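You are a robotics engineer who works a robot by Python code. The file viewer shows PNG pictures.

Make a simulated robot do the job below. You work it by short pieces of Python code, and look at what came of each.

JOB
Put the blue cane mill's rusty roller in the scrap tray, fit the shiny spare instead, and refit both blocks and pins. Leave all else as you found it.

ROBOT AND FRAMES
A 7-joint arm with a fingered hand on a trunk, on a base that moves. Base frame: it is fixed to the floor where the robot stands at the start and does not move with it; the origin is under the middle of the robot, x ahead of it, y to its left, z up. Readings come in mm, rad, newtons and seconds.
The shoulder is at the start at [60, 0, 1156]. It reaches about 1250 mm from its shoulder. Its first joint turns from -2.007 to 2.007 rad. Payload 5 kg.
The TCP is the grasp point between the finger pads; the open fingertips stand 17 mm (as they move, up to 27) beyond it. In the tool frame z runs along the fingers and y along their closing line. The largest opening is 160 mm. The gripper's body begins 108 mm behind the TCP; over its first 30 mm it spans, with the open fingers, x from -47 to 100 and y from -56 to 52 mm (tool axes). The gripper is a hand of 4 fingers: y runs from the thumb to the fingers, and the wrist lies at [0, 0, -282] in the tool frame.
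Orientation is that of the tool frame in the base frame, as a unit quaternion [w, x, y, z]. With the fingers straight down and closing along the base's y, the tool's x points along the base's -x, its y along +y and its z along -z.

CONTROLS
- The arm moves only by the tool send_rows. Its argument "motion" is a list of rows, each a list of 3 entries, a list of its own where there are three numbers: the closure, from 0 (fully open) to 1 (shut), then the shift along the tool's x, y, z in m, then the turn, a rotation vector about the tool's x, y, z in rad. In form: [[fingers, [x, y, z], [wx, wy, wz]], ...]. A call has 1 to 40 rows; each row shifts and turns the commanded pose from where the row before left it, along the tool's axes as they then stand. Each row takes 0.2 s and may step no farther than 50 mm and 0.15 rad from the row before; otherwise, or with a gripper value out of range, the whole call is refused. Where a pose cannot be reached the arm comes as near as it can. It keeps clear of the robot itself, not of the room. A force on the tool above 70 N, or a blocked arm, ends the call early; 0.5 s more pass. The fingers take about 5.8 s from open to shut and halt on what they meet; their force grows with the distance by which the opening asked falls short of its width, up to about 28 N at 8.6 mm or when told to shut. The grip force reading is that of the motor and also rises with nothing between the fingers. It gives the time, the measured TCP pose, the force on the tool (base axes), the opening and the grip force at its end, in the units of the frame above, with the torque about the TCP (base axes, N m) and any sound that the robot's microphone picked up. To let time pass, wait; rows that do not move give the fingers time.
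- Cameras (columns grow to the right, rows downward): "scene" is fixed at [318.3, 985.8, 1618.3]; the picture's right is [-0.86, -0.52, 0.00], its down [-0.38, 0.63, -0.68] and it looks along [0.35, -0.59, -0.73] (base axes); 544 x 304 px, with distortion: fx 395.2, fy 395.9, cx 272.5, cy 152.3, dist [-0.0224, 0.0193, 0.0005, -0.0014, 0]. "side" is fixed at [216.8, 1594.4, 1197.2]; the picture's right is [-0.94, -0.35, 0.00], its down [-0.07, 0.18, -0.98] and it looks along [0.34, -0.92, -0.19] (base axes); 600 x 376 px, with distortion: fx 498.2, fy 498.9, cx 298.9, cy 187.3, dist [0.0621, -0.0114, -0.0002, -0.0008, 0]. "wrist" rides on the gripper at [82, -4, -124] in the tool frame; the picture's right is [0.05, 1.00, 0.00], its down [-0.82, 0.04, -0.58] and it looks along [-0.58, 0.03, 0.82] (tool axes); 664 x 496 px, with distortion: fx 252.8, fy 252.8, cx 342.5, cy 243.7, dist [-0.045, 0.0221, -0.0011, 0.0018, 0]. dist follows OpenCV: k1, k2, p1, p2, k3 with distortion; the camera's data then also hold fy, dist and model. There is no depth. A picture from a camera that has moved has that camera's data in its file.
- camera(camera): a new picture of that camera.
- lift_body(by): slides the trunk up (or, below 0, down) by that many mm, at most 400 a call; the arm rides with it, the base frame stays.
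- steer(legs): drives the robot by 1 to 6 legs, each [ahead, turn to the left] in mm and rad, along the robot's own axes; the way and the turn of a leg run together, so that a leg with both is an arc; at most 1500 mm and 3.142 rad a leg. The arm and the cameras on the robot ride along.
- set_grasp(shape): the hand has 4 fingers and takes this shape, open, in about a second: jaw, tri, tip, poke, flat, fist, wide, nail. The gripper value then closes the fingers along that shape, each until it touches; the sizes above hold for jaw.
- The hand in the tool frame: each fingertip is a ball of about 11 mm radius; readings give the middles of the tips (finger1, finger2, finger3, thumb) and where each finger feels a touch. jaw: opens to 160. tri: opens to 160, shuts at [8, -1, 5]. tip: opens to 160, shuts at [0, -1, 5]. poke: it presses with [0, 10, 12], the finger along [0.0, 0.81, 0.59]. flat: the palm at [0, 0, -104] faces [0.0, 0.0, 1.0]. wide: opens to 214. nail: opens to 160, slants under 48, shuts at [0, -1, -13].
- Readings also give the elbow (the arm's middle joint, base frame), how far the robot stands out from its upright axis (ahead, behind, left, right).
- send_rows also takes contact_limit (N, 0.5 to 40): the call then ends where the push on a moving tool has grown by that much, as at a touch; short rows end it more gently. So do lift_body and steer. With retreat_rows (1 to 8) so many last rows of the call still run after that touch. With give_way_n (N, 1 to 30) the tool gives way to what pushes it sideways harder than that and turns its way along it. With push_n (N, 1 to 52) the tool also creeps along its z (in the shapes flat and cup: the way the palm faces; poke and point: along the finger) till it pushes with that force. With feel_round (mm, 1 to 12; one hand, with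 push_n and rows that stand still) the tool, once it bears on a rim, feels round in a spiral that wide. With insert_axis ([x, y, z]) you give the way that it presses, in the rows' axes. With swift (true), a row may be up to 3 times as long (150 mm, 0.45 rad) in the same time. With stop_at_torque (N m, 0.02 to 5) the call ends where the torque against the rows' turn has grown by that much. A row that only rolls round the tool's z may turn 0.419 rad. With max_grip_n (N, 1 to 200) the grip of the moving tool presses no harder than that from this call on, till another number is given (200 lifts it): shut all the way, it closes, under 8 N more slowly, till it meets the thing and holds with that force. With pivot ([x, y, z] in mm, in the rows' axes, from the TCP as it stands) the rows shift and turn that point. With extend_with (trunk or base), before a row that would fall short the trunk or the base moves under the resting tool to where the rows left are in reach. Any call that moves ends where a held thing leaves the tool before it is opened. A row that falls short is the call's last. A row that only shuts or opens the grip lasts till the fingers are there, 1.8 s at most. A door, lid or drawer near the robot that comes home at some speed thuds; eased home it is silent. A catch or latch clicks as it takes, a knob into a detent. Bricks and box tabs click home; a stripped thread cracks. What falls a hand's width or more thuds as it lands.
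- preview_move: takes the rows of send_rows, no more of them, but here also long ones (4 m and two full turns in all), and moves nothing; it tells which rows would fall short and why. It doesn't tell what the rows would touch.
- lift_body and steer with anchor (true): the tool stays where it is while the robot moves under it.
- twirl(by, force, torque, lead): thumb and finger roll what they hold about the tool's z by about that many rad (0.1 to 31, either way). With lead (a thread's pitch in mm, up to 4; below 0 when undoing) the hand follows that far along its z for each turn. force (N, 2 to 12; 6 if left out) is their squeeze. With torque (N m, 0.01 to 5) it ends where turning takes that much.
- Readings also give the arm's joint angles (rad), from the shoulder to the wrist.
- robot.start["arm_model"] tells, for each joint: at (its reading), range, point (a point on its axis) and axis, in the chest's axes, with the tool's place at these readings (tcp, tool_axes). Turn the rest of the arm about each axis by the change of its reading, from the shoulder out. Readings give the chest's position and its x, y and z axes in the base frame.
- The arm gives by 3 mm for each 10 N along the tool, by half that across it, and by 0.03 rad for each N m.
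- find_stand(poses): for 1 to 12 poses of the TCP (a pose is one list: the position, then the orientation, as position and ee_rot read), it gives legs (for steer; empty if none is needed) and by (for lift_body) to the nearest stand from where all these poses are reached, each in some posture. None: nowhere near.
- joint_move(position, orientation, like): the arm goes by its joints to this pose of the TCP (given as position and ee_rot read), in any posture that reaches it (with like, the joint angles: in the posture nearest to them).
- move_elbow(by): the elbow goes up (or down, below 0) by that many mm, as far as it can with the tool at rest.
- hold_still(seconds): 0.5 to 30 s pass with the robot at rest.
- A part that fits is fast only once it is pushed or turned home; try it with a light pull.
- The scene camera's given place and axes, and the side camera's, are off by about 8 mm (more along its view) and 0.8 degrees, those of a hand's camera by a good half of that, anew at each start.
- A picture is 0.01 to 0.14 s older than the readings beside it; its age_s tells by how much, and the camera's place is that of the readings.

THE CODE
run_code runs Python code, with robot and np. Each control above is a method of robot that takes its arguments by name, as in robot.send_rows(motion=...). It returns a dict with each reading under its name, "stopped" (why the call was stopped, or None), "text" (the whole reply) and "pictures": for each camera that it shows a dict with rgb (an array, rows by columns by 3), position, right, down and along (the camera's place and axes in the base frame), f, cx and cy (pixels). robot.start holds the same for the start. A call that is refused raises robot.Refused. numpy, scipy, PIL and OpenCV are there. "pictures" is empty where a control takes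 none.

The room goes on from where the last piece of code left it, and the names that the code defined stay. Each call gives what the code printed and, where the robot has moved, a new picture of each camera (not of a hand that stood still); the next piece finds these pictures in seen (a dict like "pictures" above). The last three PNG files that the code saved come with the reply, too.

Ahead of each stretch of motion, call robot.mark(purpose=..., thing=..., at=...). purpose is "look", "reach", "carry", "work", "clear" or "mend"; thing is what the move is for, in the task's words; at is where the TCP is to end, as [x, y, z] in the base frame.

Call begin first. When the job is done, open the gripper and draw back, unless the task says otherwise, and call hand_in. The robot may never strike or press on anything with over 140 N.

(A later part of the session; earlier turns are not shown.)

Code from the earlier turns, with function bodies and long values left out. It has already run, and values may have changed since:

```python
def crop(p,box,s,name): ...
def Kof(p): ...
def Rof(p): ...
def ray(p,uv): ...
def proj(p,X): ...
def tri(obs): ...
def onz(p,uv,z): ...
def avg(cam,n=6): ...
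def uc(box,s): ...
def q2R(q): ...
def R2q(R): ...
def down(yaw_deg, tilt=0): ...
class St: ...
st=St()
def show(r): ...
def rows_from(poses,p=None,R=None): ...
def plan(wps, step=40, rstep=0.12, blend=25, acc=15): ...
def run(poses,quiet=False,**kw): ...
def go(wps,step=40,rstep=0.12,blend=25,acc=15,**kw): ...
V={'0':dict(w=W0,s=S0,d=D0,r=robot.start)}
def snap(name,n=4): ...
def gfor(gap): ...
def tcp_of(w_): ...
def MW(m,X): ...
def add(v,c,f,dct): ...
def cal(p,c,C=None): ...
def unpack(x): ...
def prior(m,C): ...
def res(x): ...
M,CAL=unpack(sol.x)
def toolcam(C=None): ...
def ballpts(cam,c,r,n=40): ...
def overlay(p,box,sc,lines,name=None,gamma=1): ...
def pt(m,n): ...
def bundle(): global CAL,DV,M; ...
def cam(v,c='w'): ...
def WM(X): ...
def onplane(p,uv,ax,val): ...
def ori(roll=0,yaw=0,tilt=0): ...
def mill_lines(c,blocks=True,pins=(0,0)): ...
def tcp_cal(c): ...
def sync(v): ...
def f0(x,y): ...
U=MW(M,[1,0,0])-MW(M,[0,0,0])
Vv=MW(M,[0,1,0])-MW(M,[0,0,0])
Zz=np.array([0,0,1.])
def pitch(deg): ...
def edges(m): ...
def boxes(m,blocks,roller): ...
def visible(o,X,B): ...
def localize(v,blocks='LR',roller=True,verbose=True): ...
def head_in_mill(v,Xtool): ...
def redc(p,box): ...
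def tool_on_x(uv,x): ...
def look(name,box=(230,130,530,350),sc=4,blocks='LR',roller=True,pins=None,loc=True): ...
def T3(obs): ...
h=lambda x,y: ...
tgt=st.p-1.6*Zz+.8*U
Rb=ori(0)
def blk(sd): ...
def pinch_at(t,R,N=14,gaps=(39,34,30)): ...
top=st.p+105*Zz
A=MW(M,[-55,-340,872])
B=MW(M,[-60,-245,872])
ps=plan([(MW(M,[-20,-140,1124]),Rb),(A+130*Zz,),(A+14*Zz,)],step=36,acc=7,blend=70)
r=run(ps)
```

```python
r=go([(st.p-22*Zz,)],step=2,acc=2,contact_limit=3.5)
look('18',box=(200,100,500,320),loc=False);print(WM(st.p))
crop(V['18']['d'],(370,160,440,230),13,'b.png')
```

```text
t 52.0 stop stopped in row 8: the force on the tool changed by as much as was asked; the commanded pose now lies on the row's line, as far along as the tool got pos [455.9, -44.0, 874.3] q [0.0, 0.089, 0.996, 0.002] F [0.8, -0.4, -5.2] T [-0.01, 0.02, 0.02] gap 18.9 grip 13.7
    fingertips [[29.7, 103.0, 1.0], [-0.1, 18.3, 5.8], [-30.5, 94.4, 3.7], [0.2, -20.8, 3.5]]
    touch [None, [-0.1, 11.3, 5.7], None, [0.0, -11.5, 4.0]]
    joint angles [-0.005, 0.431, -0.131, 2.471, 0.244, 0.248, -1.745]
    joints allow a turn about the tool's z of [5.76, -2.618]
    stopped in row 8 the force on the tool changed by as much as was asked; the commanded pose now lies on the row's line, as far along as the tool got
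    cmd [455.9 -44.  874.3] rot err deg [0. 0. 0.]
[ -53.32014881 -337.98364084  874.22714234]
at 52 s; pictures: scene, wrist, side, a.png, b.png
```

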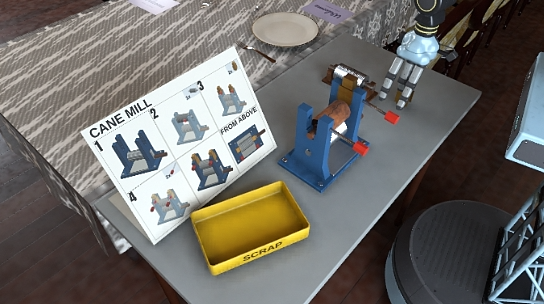

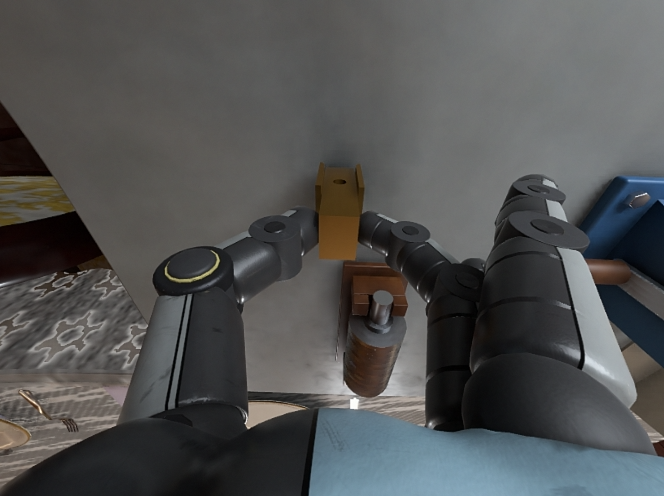

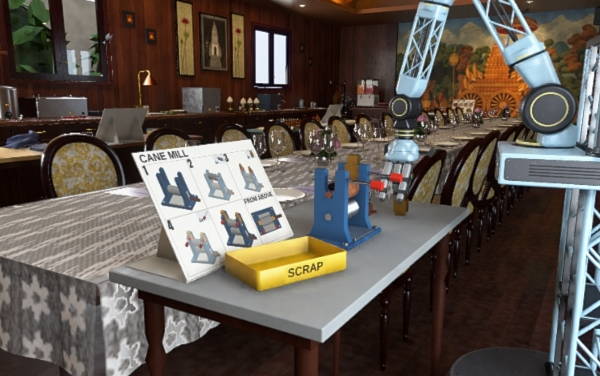

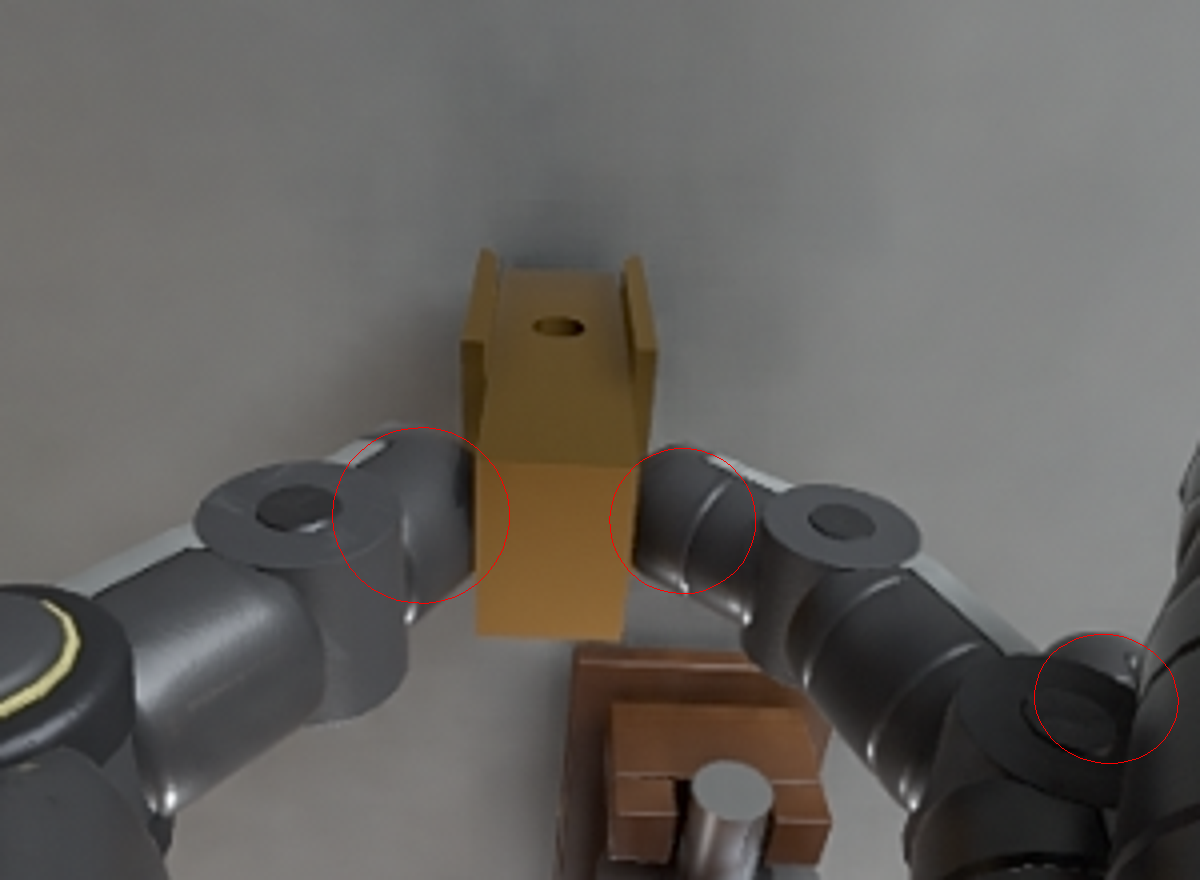

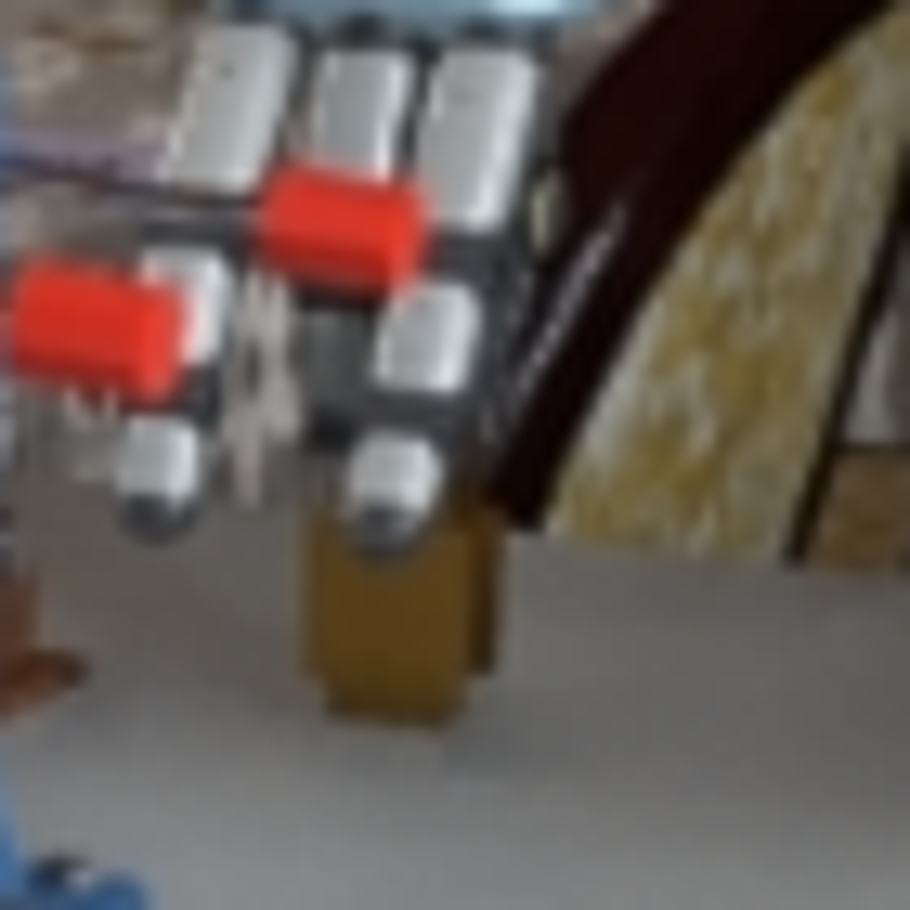

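```python
tgt=st.p-1.6*Zz
r=run([(tgt,st.R,1)]*3)
robot.mark(purpose='clear',thing='left block',at=(tgt+60*Zz).tolist())
r=run([(tgt,st.R,gfor(46))],quiet=True)
look('19',box=(200,100,500,320),loc=False);import shutil;shutil.copy('a.png','b.png');print(WM(st.p))
A_pose=(st.p.copy(),st.R)
robot.mark(purpose='reach',thing='right block',at=blk(-1).tolist())
r=go([(st.p+60*Zz,),(MW(M,[-40,-275,1030]),Rb),(MW(M,[-15,-190,1068]),Rb),(blk(-1)+46*Zz,),(blk(-1),)],step=34,acc=7,blend=35)
look('20',box=(200,100,500,320),blocks='R')
```

```text
t 52.6 stop None pos [455.4, -44.4, 873.9] q [0.0, 0.089, 0.996, 0.002] F [0.6, -0.3, -1.1] T [-0.01, -0.01, 0.0] gap 18.8 grip 14.1
    mean force [0.56, -0.38, -1.37]
    fingertips [[29.7, 103.0, 1.0], [-0.1, 18.3, 5.8], [-30.5, 94.4, 3.7], [0.2, -20.8, 3.5]]
    touch [None, [0.6, 11.1, 5.6], None, [0.1, -10.9, 3.4]]
    joint angles [-0.002, 0.433, -0.129, 2.473, 0.246, 0.246, -1.747]
    joints allow a turn about the tool's z of [5.76, -2.618]
    cmd [458.  -44.2 872.6] rot err deg [0.07 0.02 0.14]
[ -53.56005206 -339.43796395  871.91495753]
t 58.3 stop None pos [557.5, 211.6, 1019.1] q [-0.001, 0.093, 0.996, 0.0] F [-0.1, 0.1, -0.1] T [-0.01, 0.02, 0.01] gap 45.8 grip 0.1
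    fingertips [[30.2, 123.6, -15.0], [0.0, 33.4, 6.0], [-30.4, 125.0, -15.5], [-0.4, -35.0, 3.5]]
    joint angles [-0.494, 0.328, -0.108, 2.082, 0.054, 0.737, -1.035]
    joints allow a turn about the tool's z of [5.061, -2.967]
    cmd [ 559.5  210.8 1019. ] rot err deg [0.01 0.11 0.15]
20 n 234 med px 0.3 dv [0.4  0.85 1.48 0.03 0.09 0.13] tcp(mill) [   0.8  -68.5 1019.8]
at 58 s; pictures: scene, wrist, side, b.png, a.png
```

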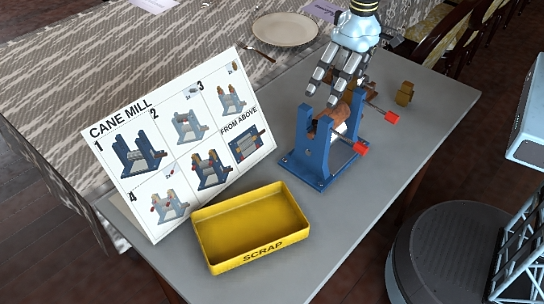

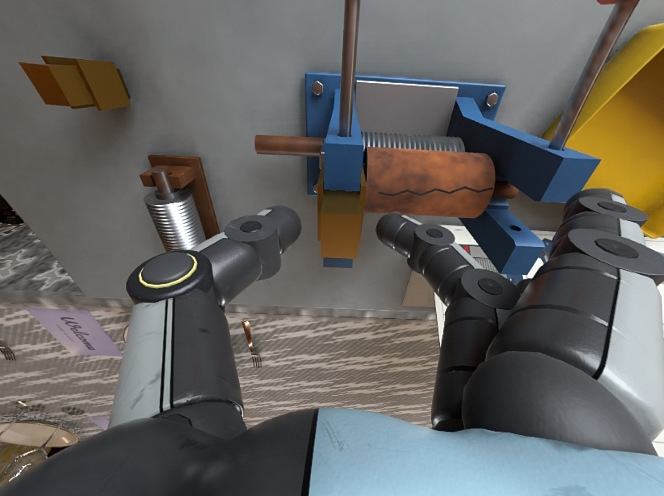

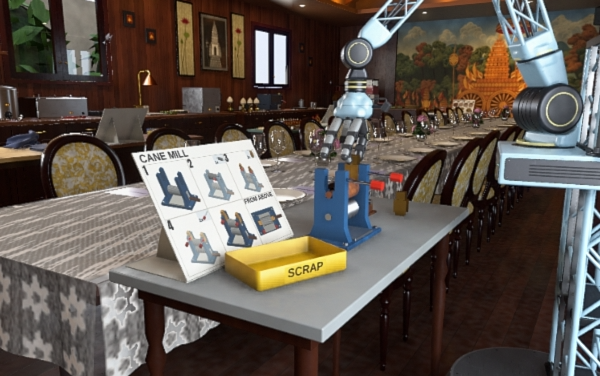

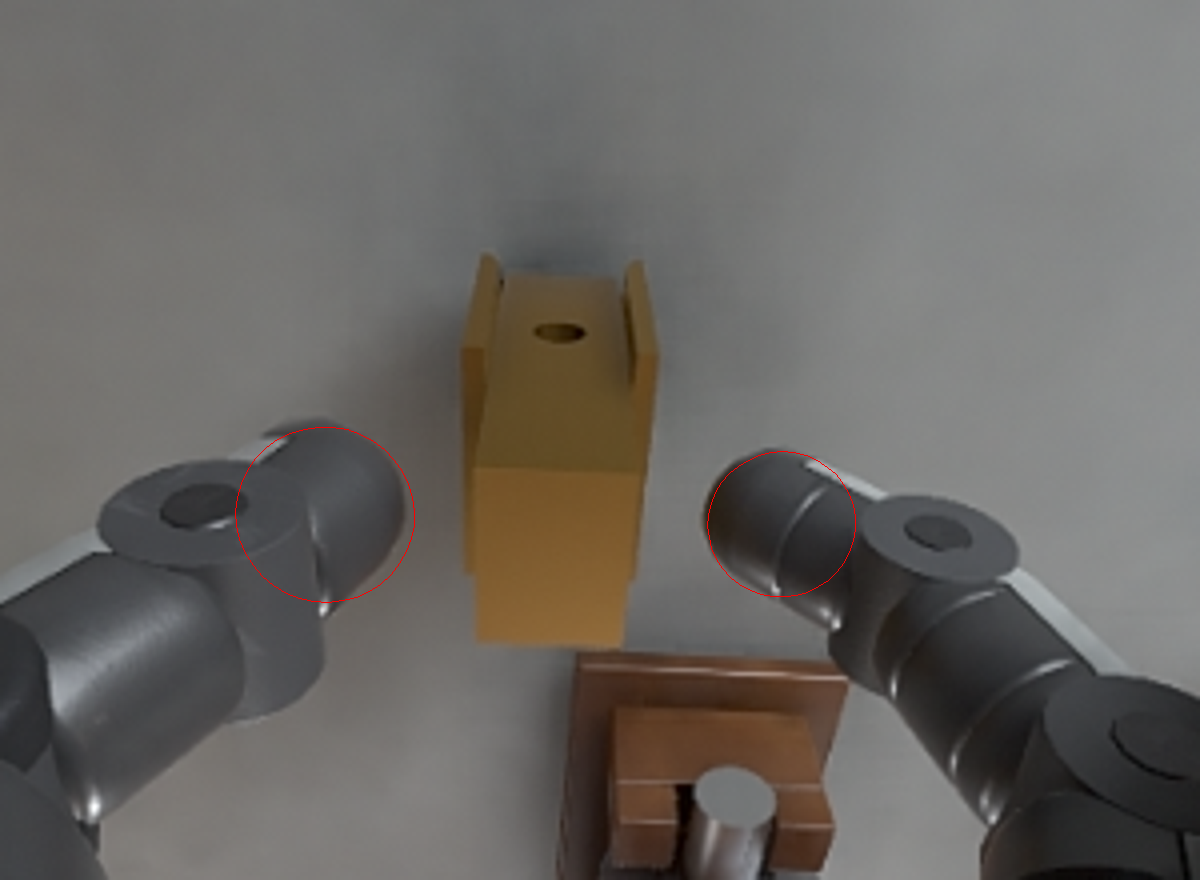

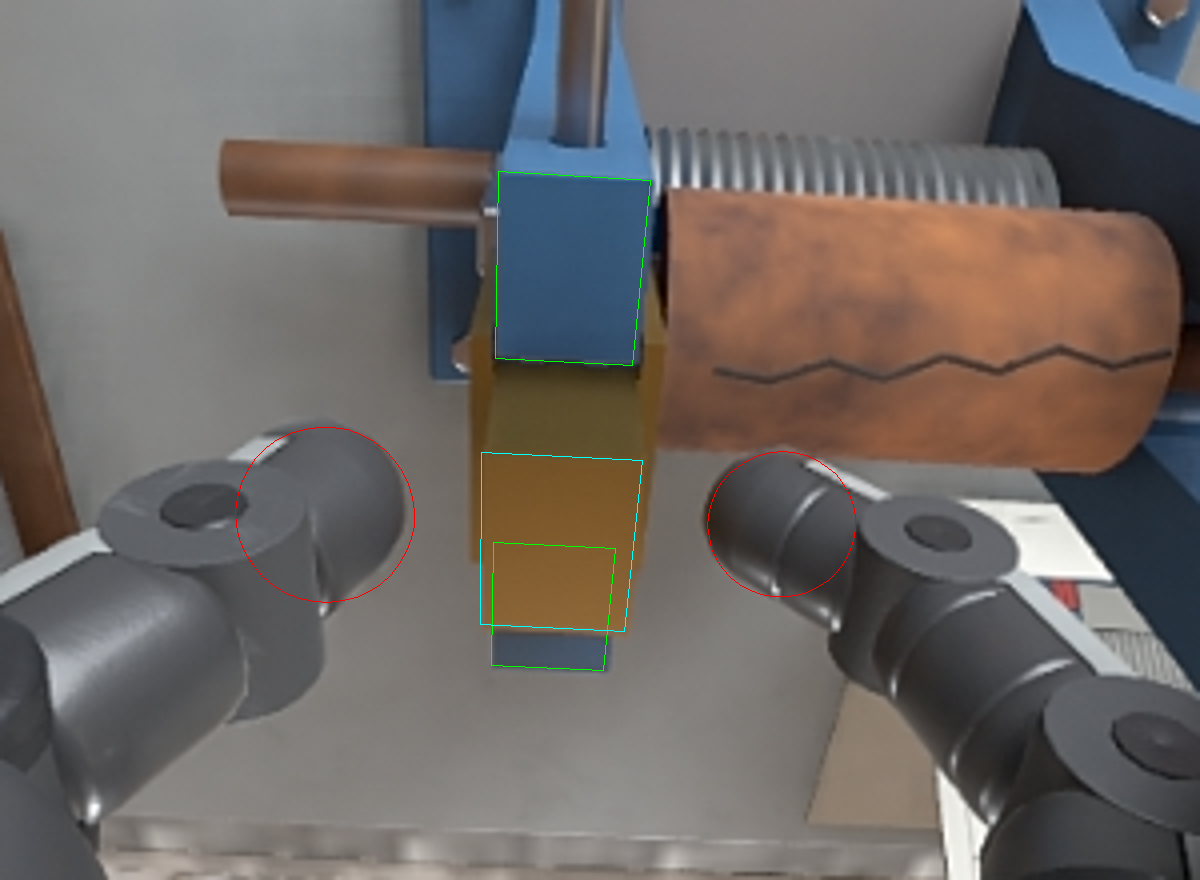

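```python
r=pinch_at(blk(-1),Rb)
snap('21',3);localize('21','R');sync('21');blkR_seat=tcp_cal(cam('21'))
assert 16<r['finger_gap']<23 and r['grip_force']>10
robot.mark(purpose='carry',thing='right block',at=B.tolist())
r=go([(st.p+12*Zz,)],step=5,acc=3,contact_limit=9)
assert not r['stopped'] and r['contact_force'][2]>-7.5
top=st.p+88*Zz
r=go([(top,),(B+195*Zz,Rb),(B+9*Zz,)],step=22,acc=5,blend=30)
assert not r['stopped']
r=go([(st.p-15*Zz,)],step=2,acc=2,contact_limit=3.5)
look('22',box=(200,100,500,320),loc=False);print(WM(st.p))
```

```text
t 61.6 stop None pos [557.6, 211.9, 1018.5] q [0.0, 0.093, 0.996, 0.0] F [0.0, 0.3, -0.4] T [0.02, -0.03, -0.03] gap 20.6 grip 13.7
    mean force [-0.05, -0.37, 0.01]
    fingertips [[29.8, 104.3, 0.8], [0.0, 19.7, 5.2], [-30.5, 100.8, 1.8], [0.1, -20.1, 2.9]]
    touch [None, [-0.1, 11.5, 5.0], None, [0.9, -9.4, 4.2]]
    joint angles [-0.492, 0.33, -0.108, 2.084, 0.056, 0.731, -1.037]
    joints allow a turn about the tool's z of [5.061, -2.967]
    cmd [ 559.5  210.8 1019. ] rot err deg [0.   0.   0.15]
21 n 187 med px 0.31 dv [0.64 1.13 2.09 0.05 0.03 0.09] tcp(mill) [   1.   -68.7 1017.1]
t 62.8 stop None pos [557.4, 211.2, 1029.6] q [0.0, 0.094, 0.996, 0.0] F [-0.6, 0.5, -4.6] T [-0.01, 0.0, -0.01] gap 20.5 grip 13.6
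    fingertips [[29.5, 95.0, 4.0], [0.0, 19.7, 5.2], [-30.3, 93.6, 4.0], [-0.1, -19.2, 3.2]]
    touch [None, [0.2, 12.9, 4.6], None, [0.3, -9.3, 4.3]]
    joint angles [-0.494, 0.312, -0.108, 2.077, 0.051, 0.756, -1.031]
    joints allow a turn about the tool's z of [5.061, -2.967]
    cmd [ 560.5  210.7 1029.1] rot err deg [ 0.08 -0.12  0.36]
t 68.5 stop None pos [464.3, 48.2, 882.6] q [0.002, 0.097, 0.995, -0.001] F [-0.1, 0.6, -4.4] T [-0.04, 0.01, 0.02] gap 20.2 grip 13.7
    fingertips [[30.7, 94.8, 5.2], [0.0, 19.7, 5.2], [-30.2, 95.0, 3.8], [-0.1, -19.2, 3.2]]
    touch [None, [0.1, 12.5, 5.6], None, [-0.2, -8.7, 4.1]]
    joint angles [-0.237, 0.421, -0.127, 2.454, 0.18, 0.272, -1.429]
    joints allow a turn about the tool's z of [5.411, -2.967]
    cmd [468.4  48.5 881. ] rot err deg [ 0.09 -0.24  0.62]
t 70.5 stop stopped in row 8: the force on the tool changed by as much as was asked; the commanded pose now lies on the row's line, as far along as the tool got pos [467.0, 49.1, 872.7] q [0.002, 0.097, 0.995, -0.001] F [-0.2, 0.3, -4.9] T [-0.01, 0.01, -0.03] gap 20.2 grip 14.2
    fingertips [[30.7, 94.8, 5.2], [0.0, 19.7, 5.2], [-30.2, 95.0, 3.8], [-0.1, -19.2, 3.2]]
    touch [None, [-0.3, 13.1, 5.4], None, [-0.3, -8.6, 4.1]]
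    joint angles [-0.229, 0.443, -0.115, 2.45, 0.183, 0.251, -1.431]
    joints allow a turn about the tool's z of [5.411, -2.967]
    stopped in row 8 the force on the tool changed by as much as was asked; the commanded pose now lies on the row's line, as far along as the tool got
    cmd [467.   49.1 872.7] rot err deg [0. 0. 0.]
[ -61.49579119 -243.4921066   874.33683446]
at 70 s; pictures: scene, wrist, side, a.png
```

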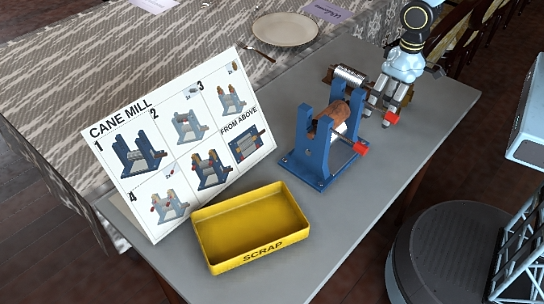

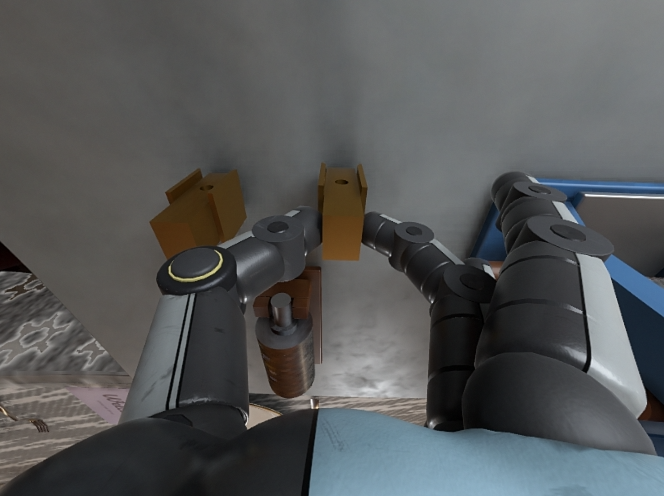

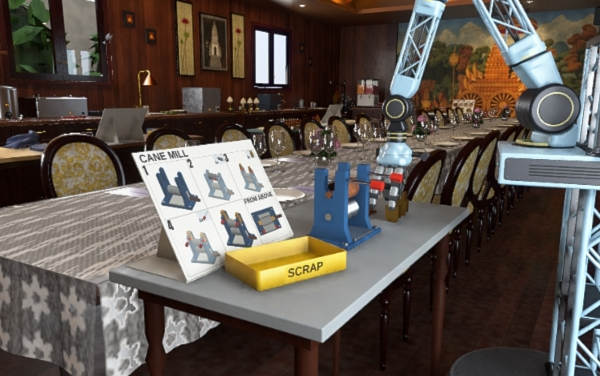

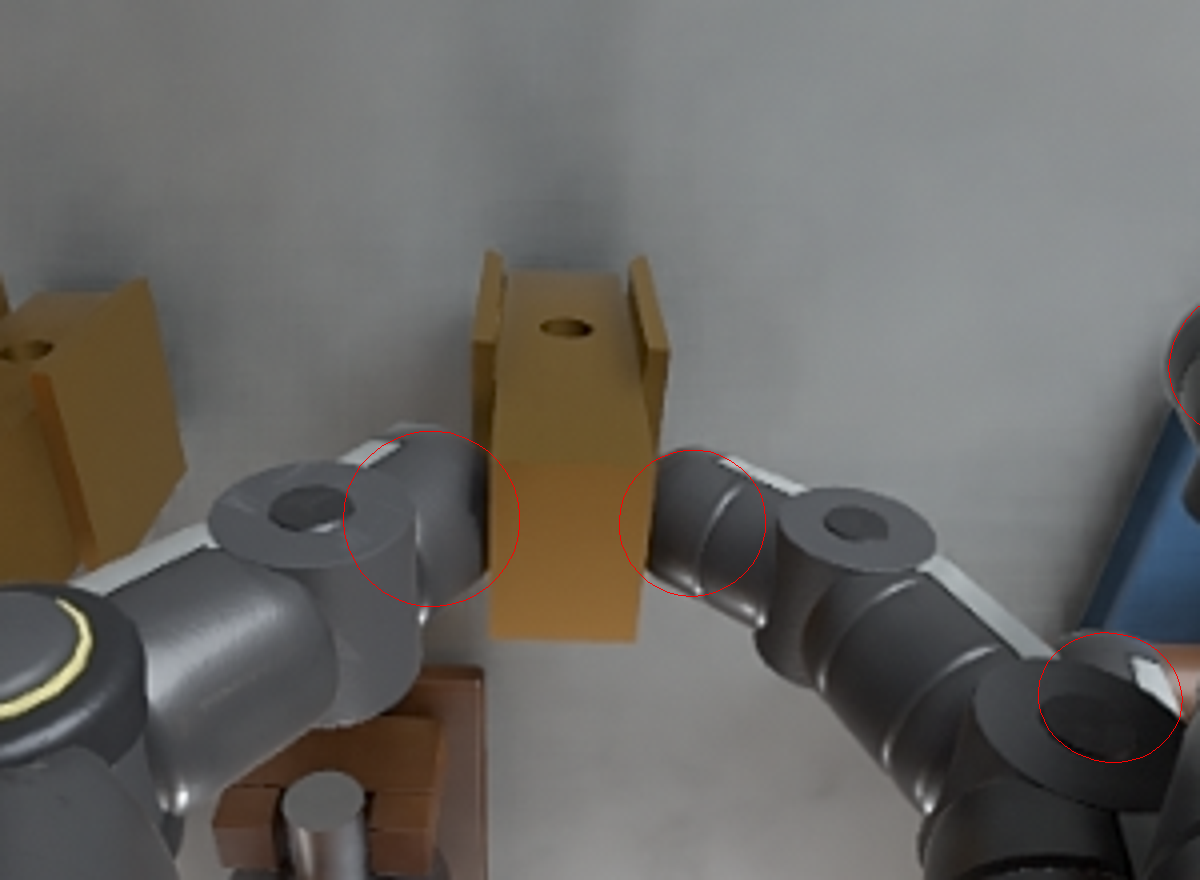

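```python
tgt=st.p-1.6*Zz
r=run([(tgt,st.R,1)]*2)
robot.mark(purpose='clear',thing='right block',at=(tgt+150*Zz).tolist())
r=run([(tgt,st.R,gfor(46))],quiet=True)
look('23',box=(200,100,500,320),loc=False);shutil.copy('a.png','b.png');print(WM(st.p))
B_pose=(st.p.copy(),st.R)
r=go([(st.p+160*Zz,)],step=34,acc=8,quiet=True)
Rr=ori(0,90)
rol=MW(M,[0,0,932])
robot.mark(purpose='reach',thing='rusty roller',at=rol.tolist())
r=robot.set_grasp(shape='jaw');st.g=0
ps=plan([(MW(M,[-45,-190,1065]),ori(0,20),gfor(140)),(MW(M,[-3,-10,1065]),ori(0,85),gfor(102)),(rol+100*Zz,Rr,gfor(95))],step=26,acc=7,blend=25)
print(len(ps),robot.preview_move(motion=rows_from(ps+[(rol,Rr,.5)]))['text'])
r=run(ps)
look('24',box=(170,20,510,330),sc=3,blocks='')
```

```text
t 70.9 stop None pos [464.9, 49.4, 872.2] q [0.003, 0.097, 0.995, -0.001] F [1.2, 0.1, -1.2] T [0.0, 0.0, 0.01] gap 20.2 grip 14.0
    fingertips [[30.7, 94.8, 5.2], [0.0, 19.7, 5.2], [-30.2, 95.0, 3.8], [-0.1, -19.2, 3.2]]
    touch [None, [-0.7, 13.8, 4.9], None, [-0.2, -8.8, 3.9]]
    joint angles [-0.227, 0.443, -0.113, 2.452, 0.183, 0.25, -1.433]
    joints allow a turn about the tool's z of [5.411, -2.967]
    cmd [467.2  50.2 872.7] rot err deg [-0.13 -0.18  0.26]
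[ -62.60734425 -244.17578864  871.98813942]
18 every row is in reach
fingertips at the last pose, as now bent (base frame): [[475.0, 265.0, 926.0], [486.0, 294.0, 925.0], [487.0, 324.0, 926.0], [660.0, 261.0, 927.0]]
t 79.8 stop None pos [570.4, 278.7, 1032.0] q [0.001, -0.638, 0.77, 0.003] F [-0.6, -0.3, -0.5] T [-0.02, -0.01, 0.02] gap 94.8 grip 0.2
    fingertips [[28.9, 57.2, 6.0], [-0.3, 57.6, 5.9], [-30.0, 57.9, 5.8], [-0.2, -58.8, 4.0]]
    joint angles [-0.396, 0.375, 0.119, 1.974, -0.052, 0.794, -2.41]
    joints allow a turn about the tool's z of [6.283, -1.571]
    cmd [ 572.1  278.4 1032. ] rot err deg [-0.19 -0.31  0.19]
24 n 212 med px 0.42 dv [-0.32 -2.52  0.54  0.17  0.01 -0.01] tcp(mill) [  -0.    -1.7 1031. ]
at 80 s; pictures: scene, wrist, side, b.png, a.png
```

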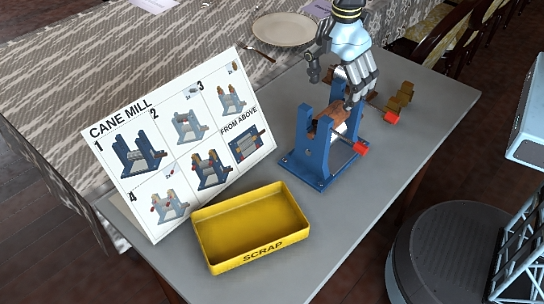

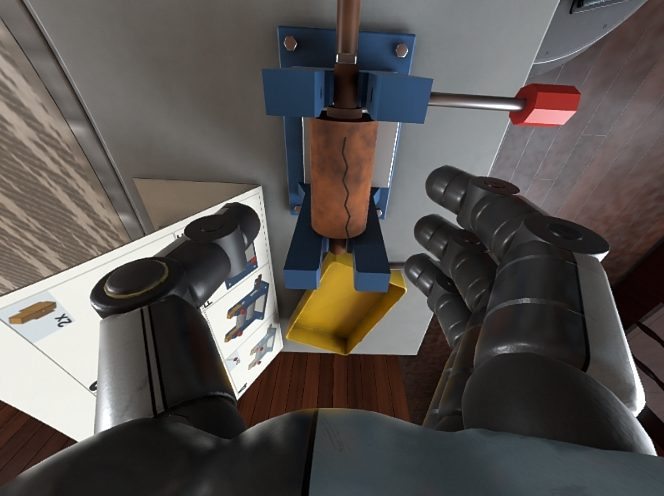

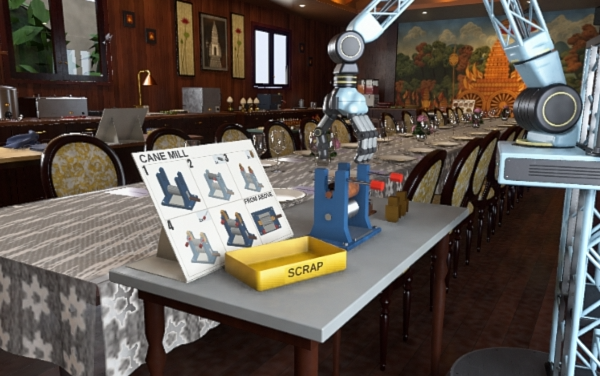

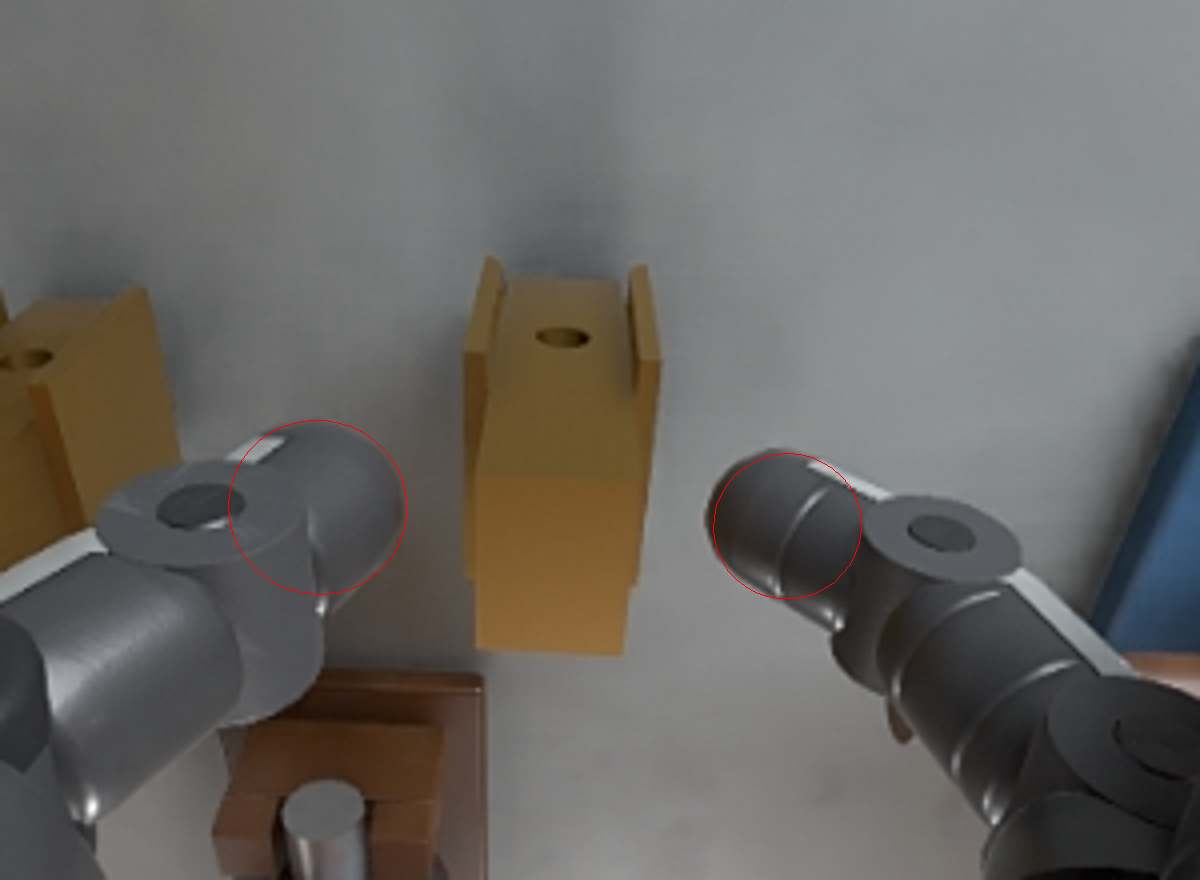

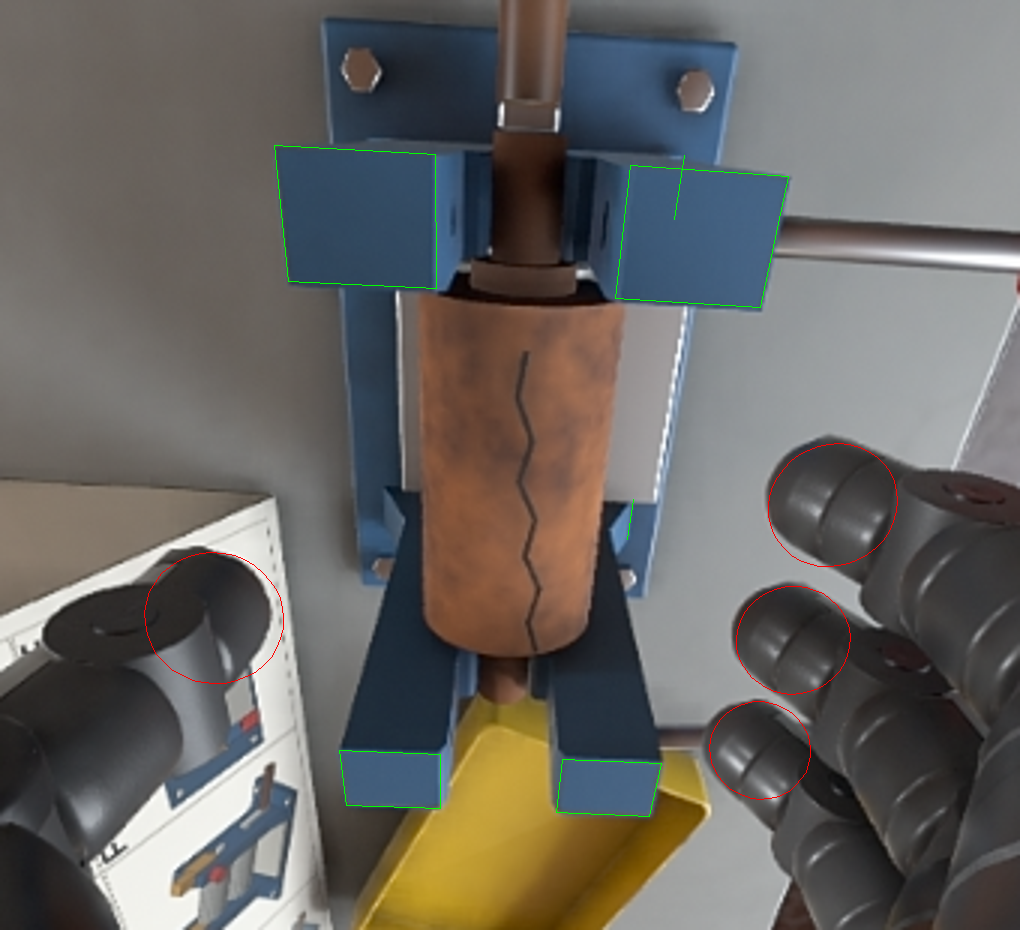

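```python
RO=dict(r=28,hl=52,cr=15,cl=57.5,ar=9,al=83)
def roller_lines(c,cen,ax,col='yellow'):
    ax=np.array(ax,float);ax/=np.linalg.norm(ax);a=np.cross(ax,[0,0,1.]);a/=np.linalg.norm(a);b=np.cross(a,ax);L=[]
    th=np.linspace(0,2*np.pi,60)
    for sg in(1,-1):
        for r_,l in((RO['r'],RO['hl']),(RO['cr'],RO['cl']),(RO['ar'],RO['al'])):
            L.append((proj(c,cen+sg*l*ax+r_*(np.outer(np.cos(th),a)+np.outer(np.sin(th),b))),col))
    return L
cen=MW(M,[0,0,933.5])
overlay(V['24']['w'],(290,50,400,150),10,roller_lines(cam('24'),cen,Vv)+mill_lines(cam('24'),False,None),'a.png',.7)
overlay(V['24']['w'],(280,190,400,300),9,roller_lines(cam('24'),cen,Vv)+mill_lines(cam('24'),False,None),'b.png',.7)
overlay(V['16']['w'],(220,100,370,190),8,roller_lines(cam('16'),cen,Vv),'c.png',.7);
```

```text
at 80 s; pictures: a.png, b.png, c.png
```

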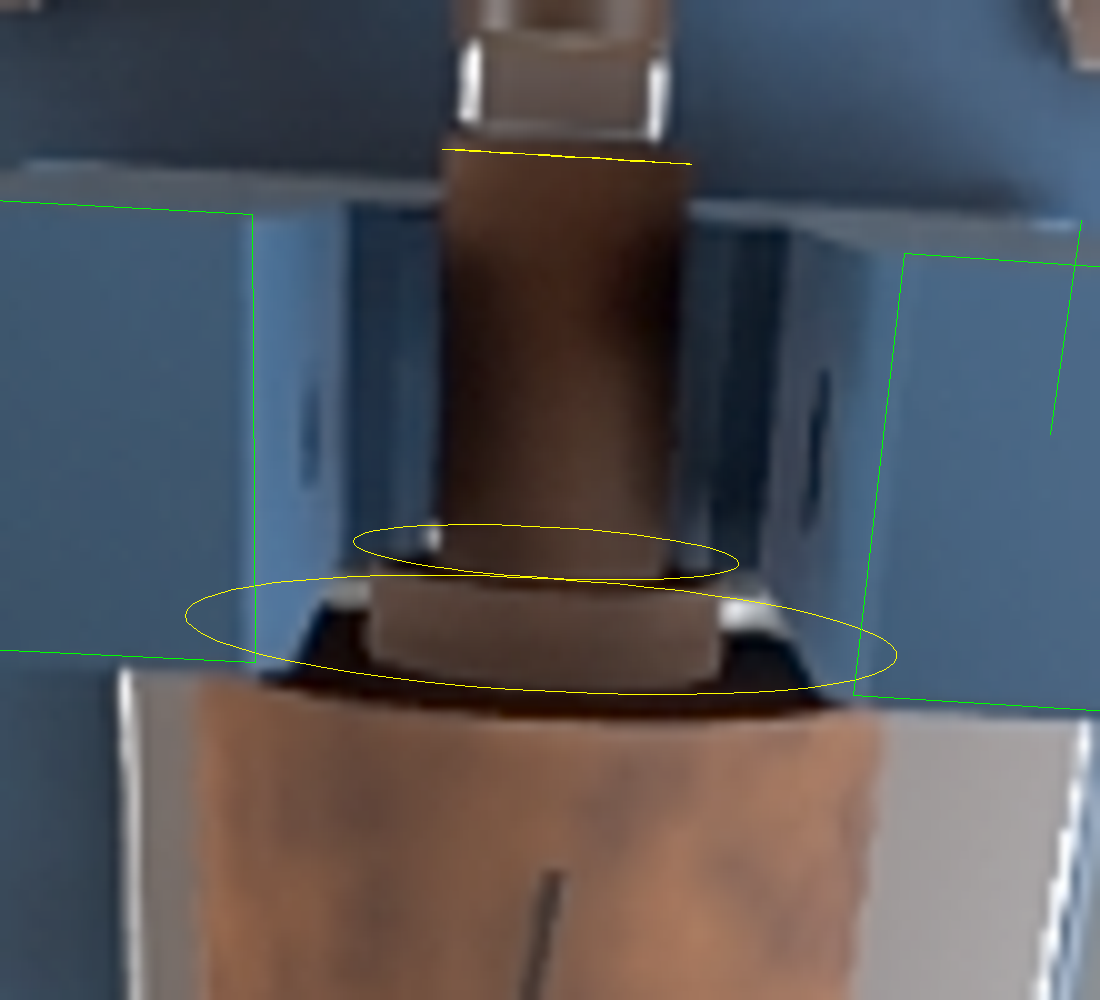

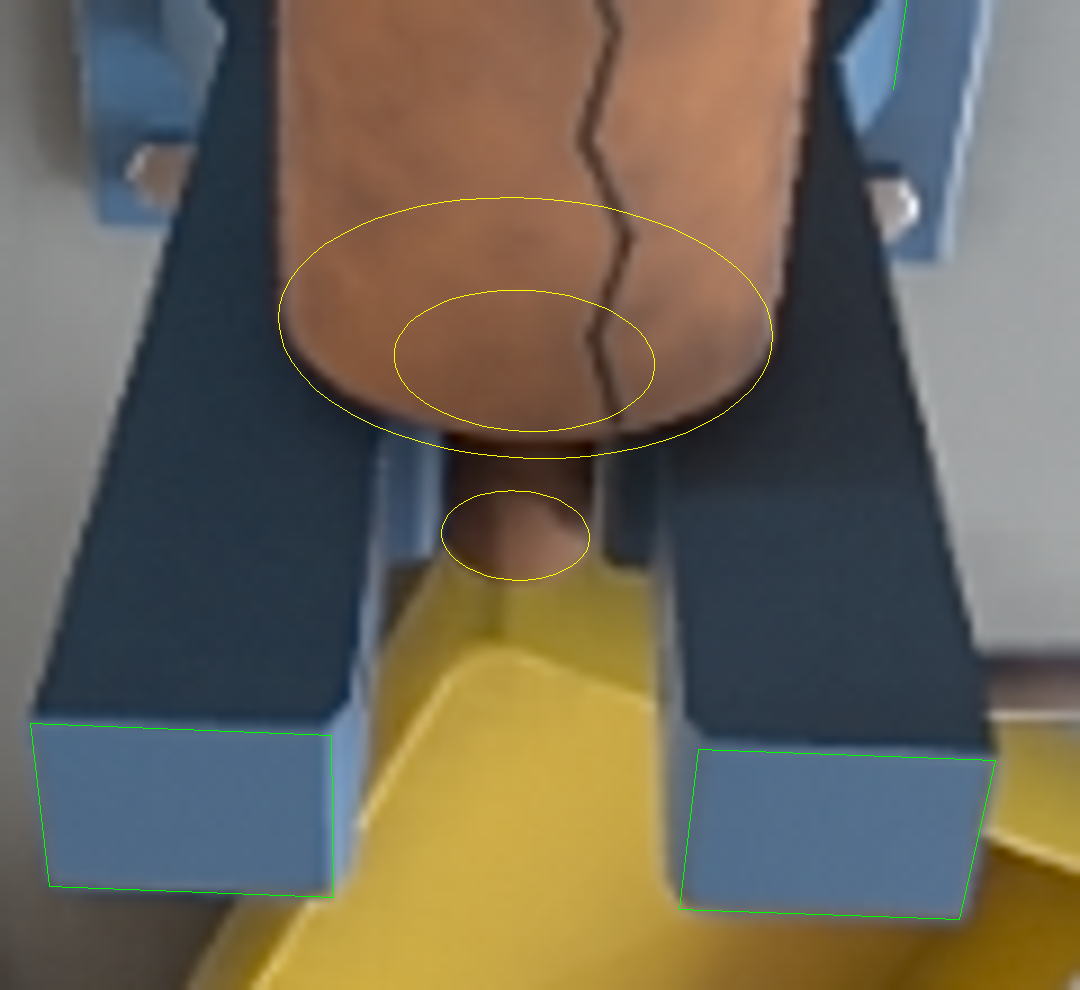

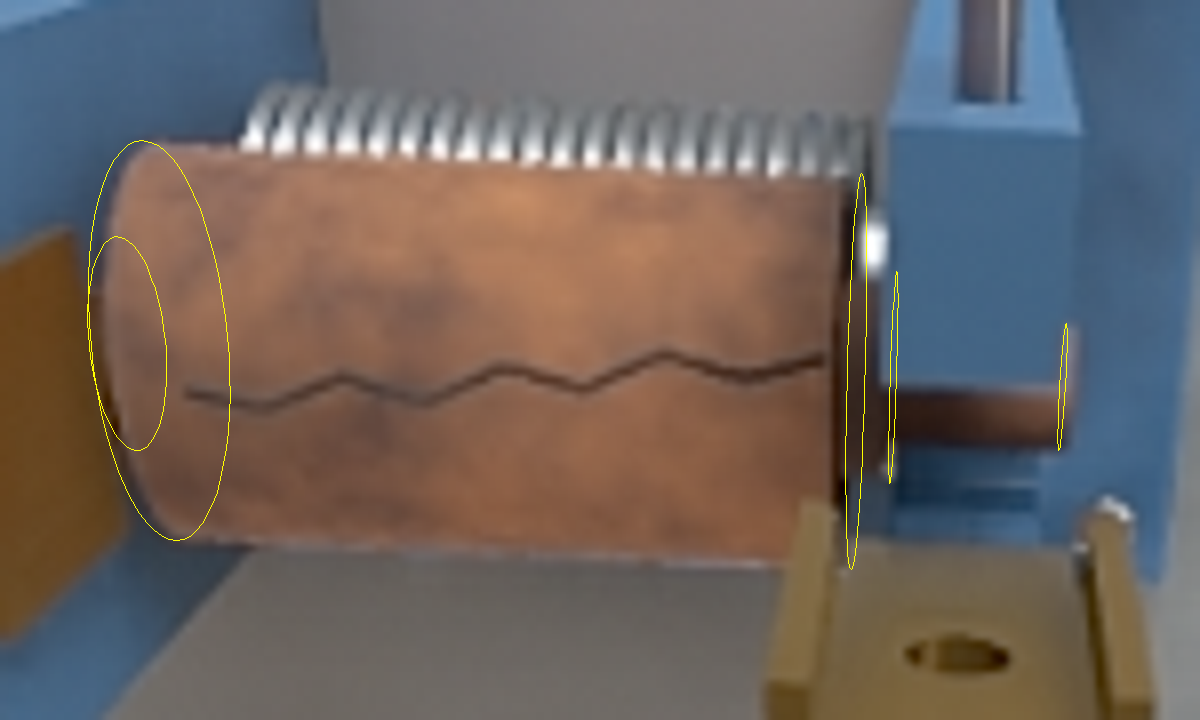

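```python
RO=dict(r=27.5,hl=50,cr=13.5,cl=57,ar=8.7,al=84.5)
sync('24')
rol=MW(M,[-.3,0,932])
r=go([(rol,Rr,gfor(78))],step=20,acc=6)
assert not r['stopped']
look('25',box=(170,20,510,380),sc=3,blocks='')
r=pinch_at(rol,Rr,N=200,gaps=(72,67,63))
look('26',box=(170,20,510,380),sc=3,blocks='')
crop(V['26']['d'],(300,130,420,240),9,'b.png')
```

```text
t 82.0 stop None pos [571.4, 278.5, 932.6] q [-0.001, -0.639, 0.769, -0.003] F [-1.2, -0.3, -0.7] T [0.0, 0.02, -0.01] gap 77.8 grip 0.0
    fingertips [[30.3, 49.5, 7.5], [-0.3, 49.2, 6.0], [-30.7, 50.1, 6.2], [-0.2, -51.3, 4.3]]
    joint angles [-0.433, 0.518, 0.086, 2.019, -0.087, 0.607, -2.379]
    joints allow a turn about the tool's z of [6.283, -1.571]
    cmd [571.8 278.5 932. ] rot err deg [0.19 0.31 0.03]
25 n 72 med px 0.1 dv [ 0.26 -0.53  1.25  0.05  0.01  0.06] tcp(mill) [ -0.2   1.  932. ]
t 84.6 stop None pos [572.5, 276.8, 932.1] q [-0.001, -0.639, 0.769, 0.0] F [0.7, -0.2, 0.3] T [0.0, 0.02, -0.02] gap 48.9 grip 27.9
    mean force [0.01, 0.04, 0.26]
    fingertips [[29.7, 35.8, 5.8], [-0.2, 36.2, 6.1], [-29.9, 35.7, 6.4], [-0.1, -34.4, 4.1]]
    touch [[29.7, 27.1, 5.2], [0.1, 28.4, 5.3], [-30.4, 27.4, 5.1], [-0.2, -26.0, 2.7]]
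    joint angles [-0.421, 0.52, 0.094, 2.021, -0.079, 0.606, -2.391]
    joints allow a turn about the tool's z of [6.283, -1.571]
    cmd [571.8 278.5 932. ] rot err deg [-0.07  0.09  0.03]
26 n 99 med px 0.16 dv [ 0.2  -1.75  0.22  0.05  0.15  0.09] tcp(mill) [ -0.2  -2.  932.2]
at 85 s; pictures: scene, wrist, side, a.png, b.png
```

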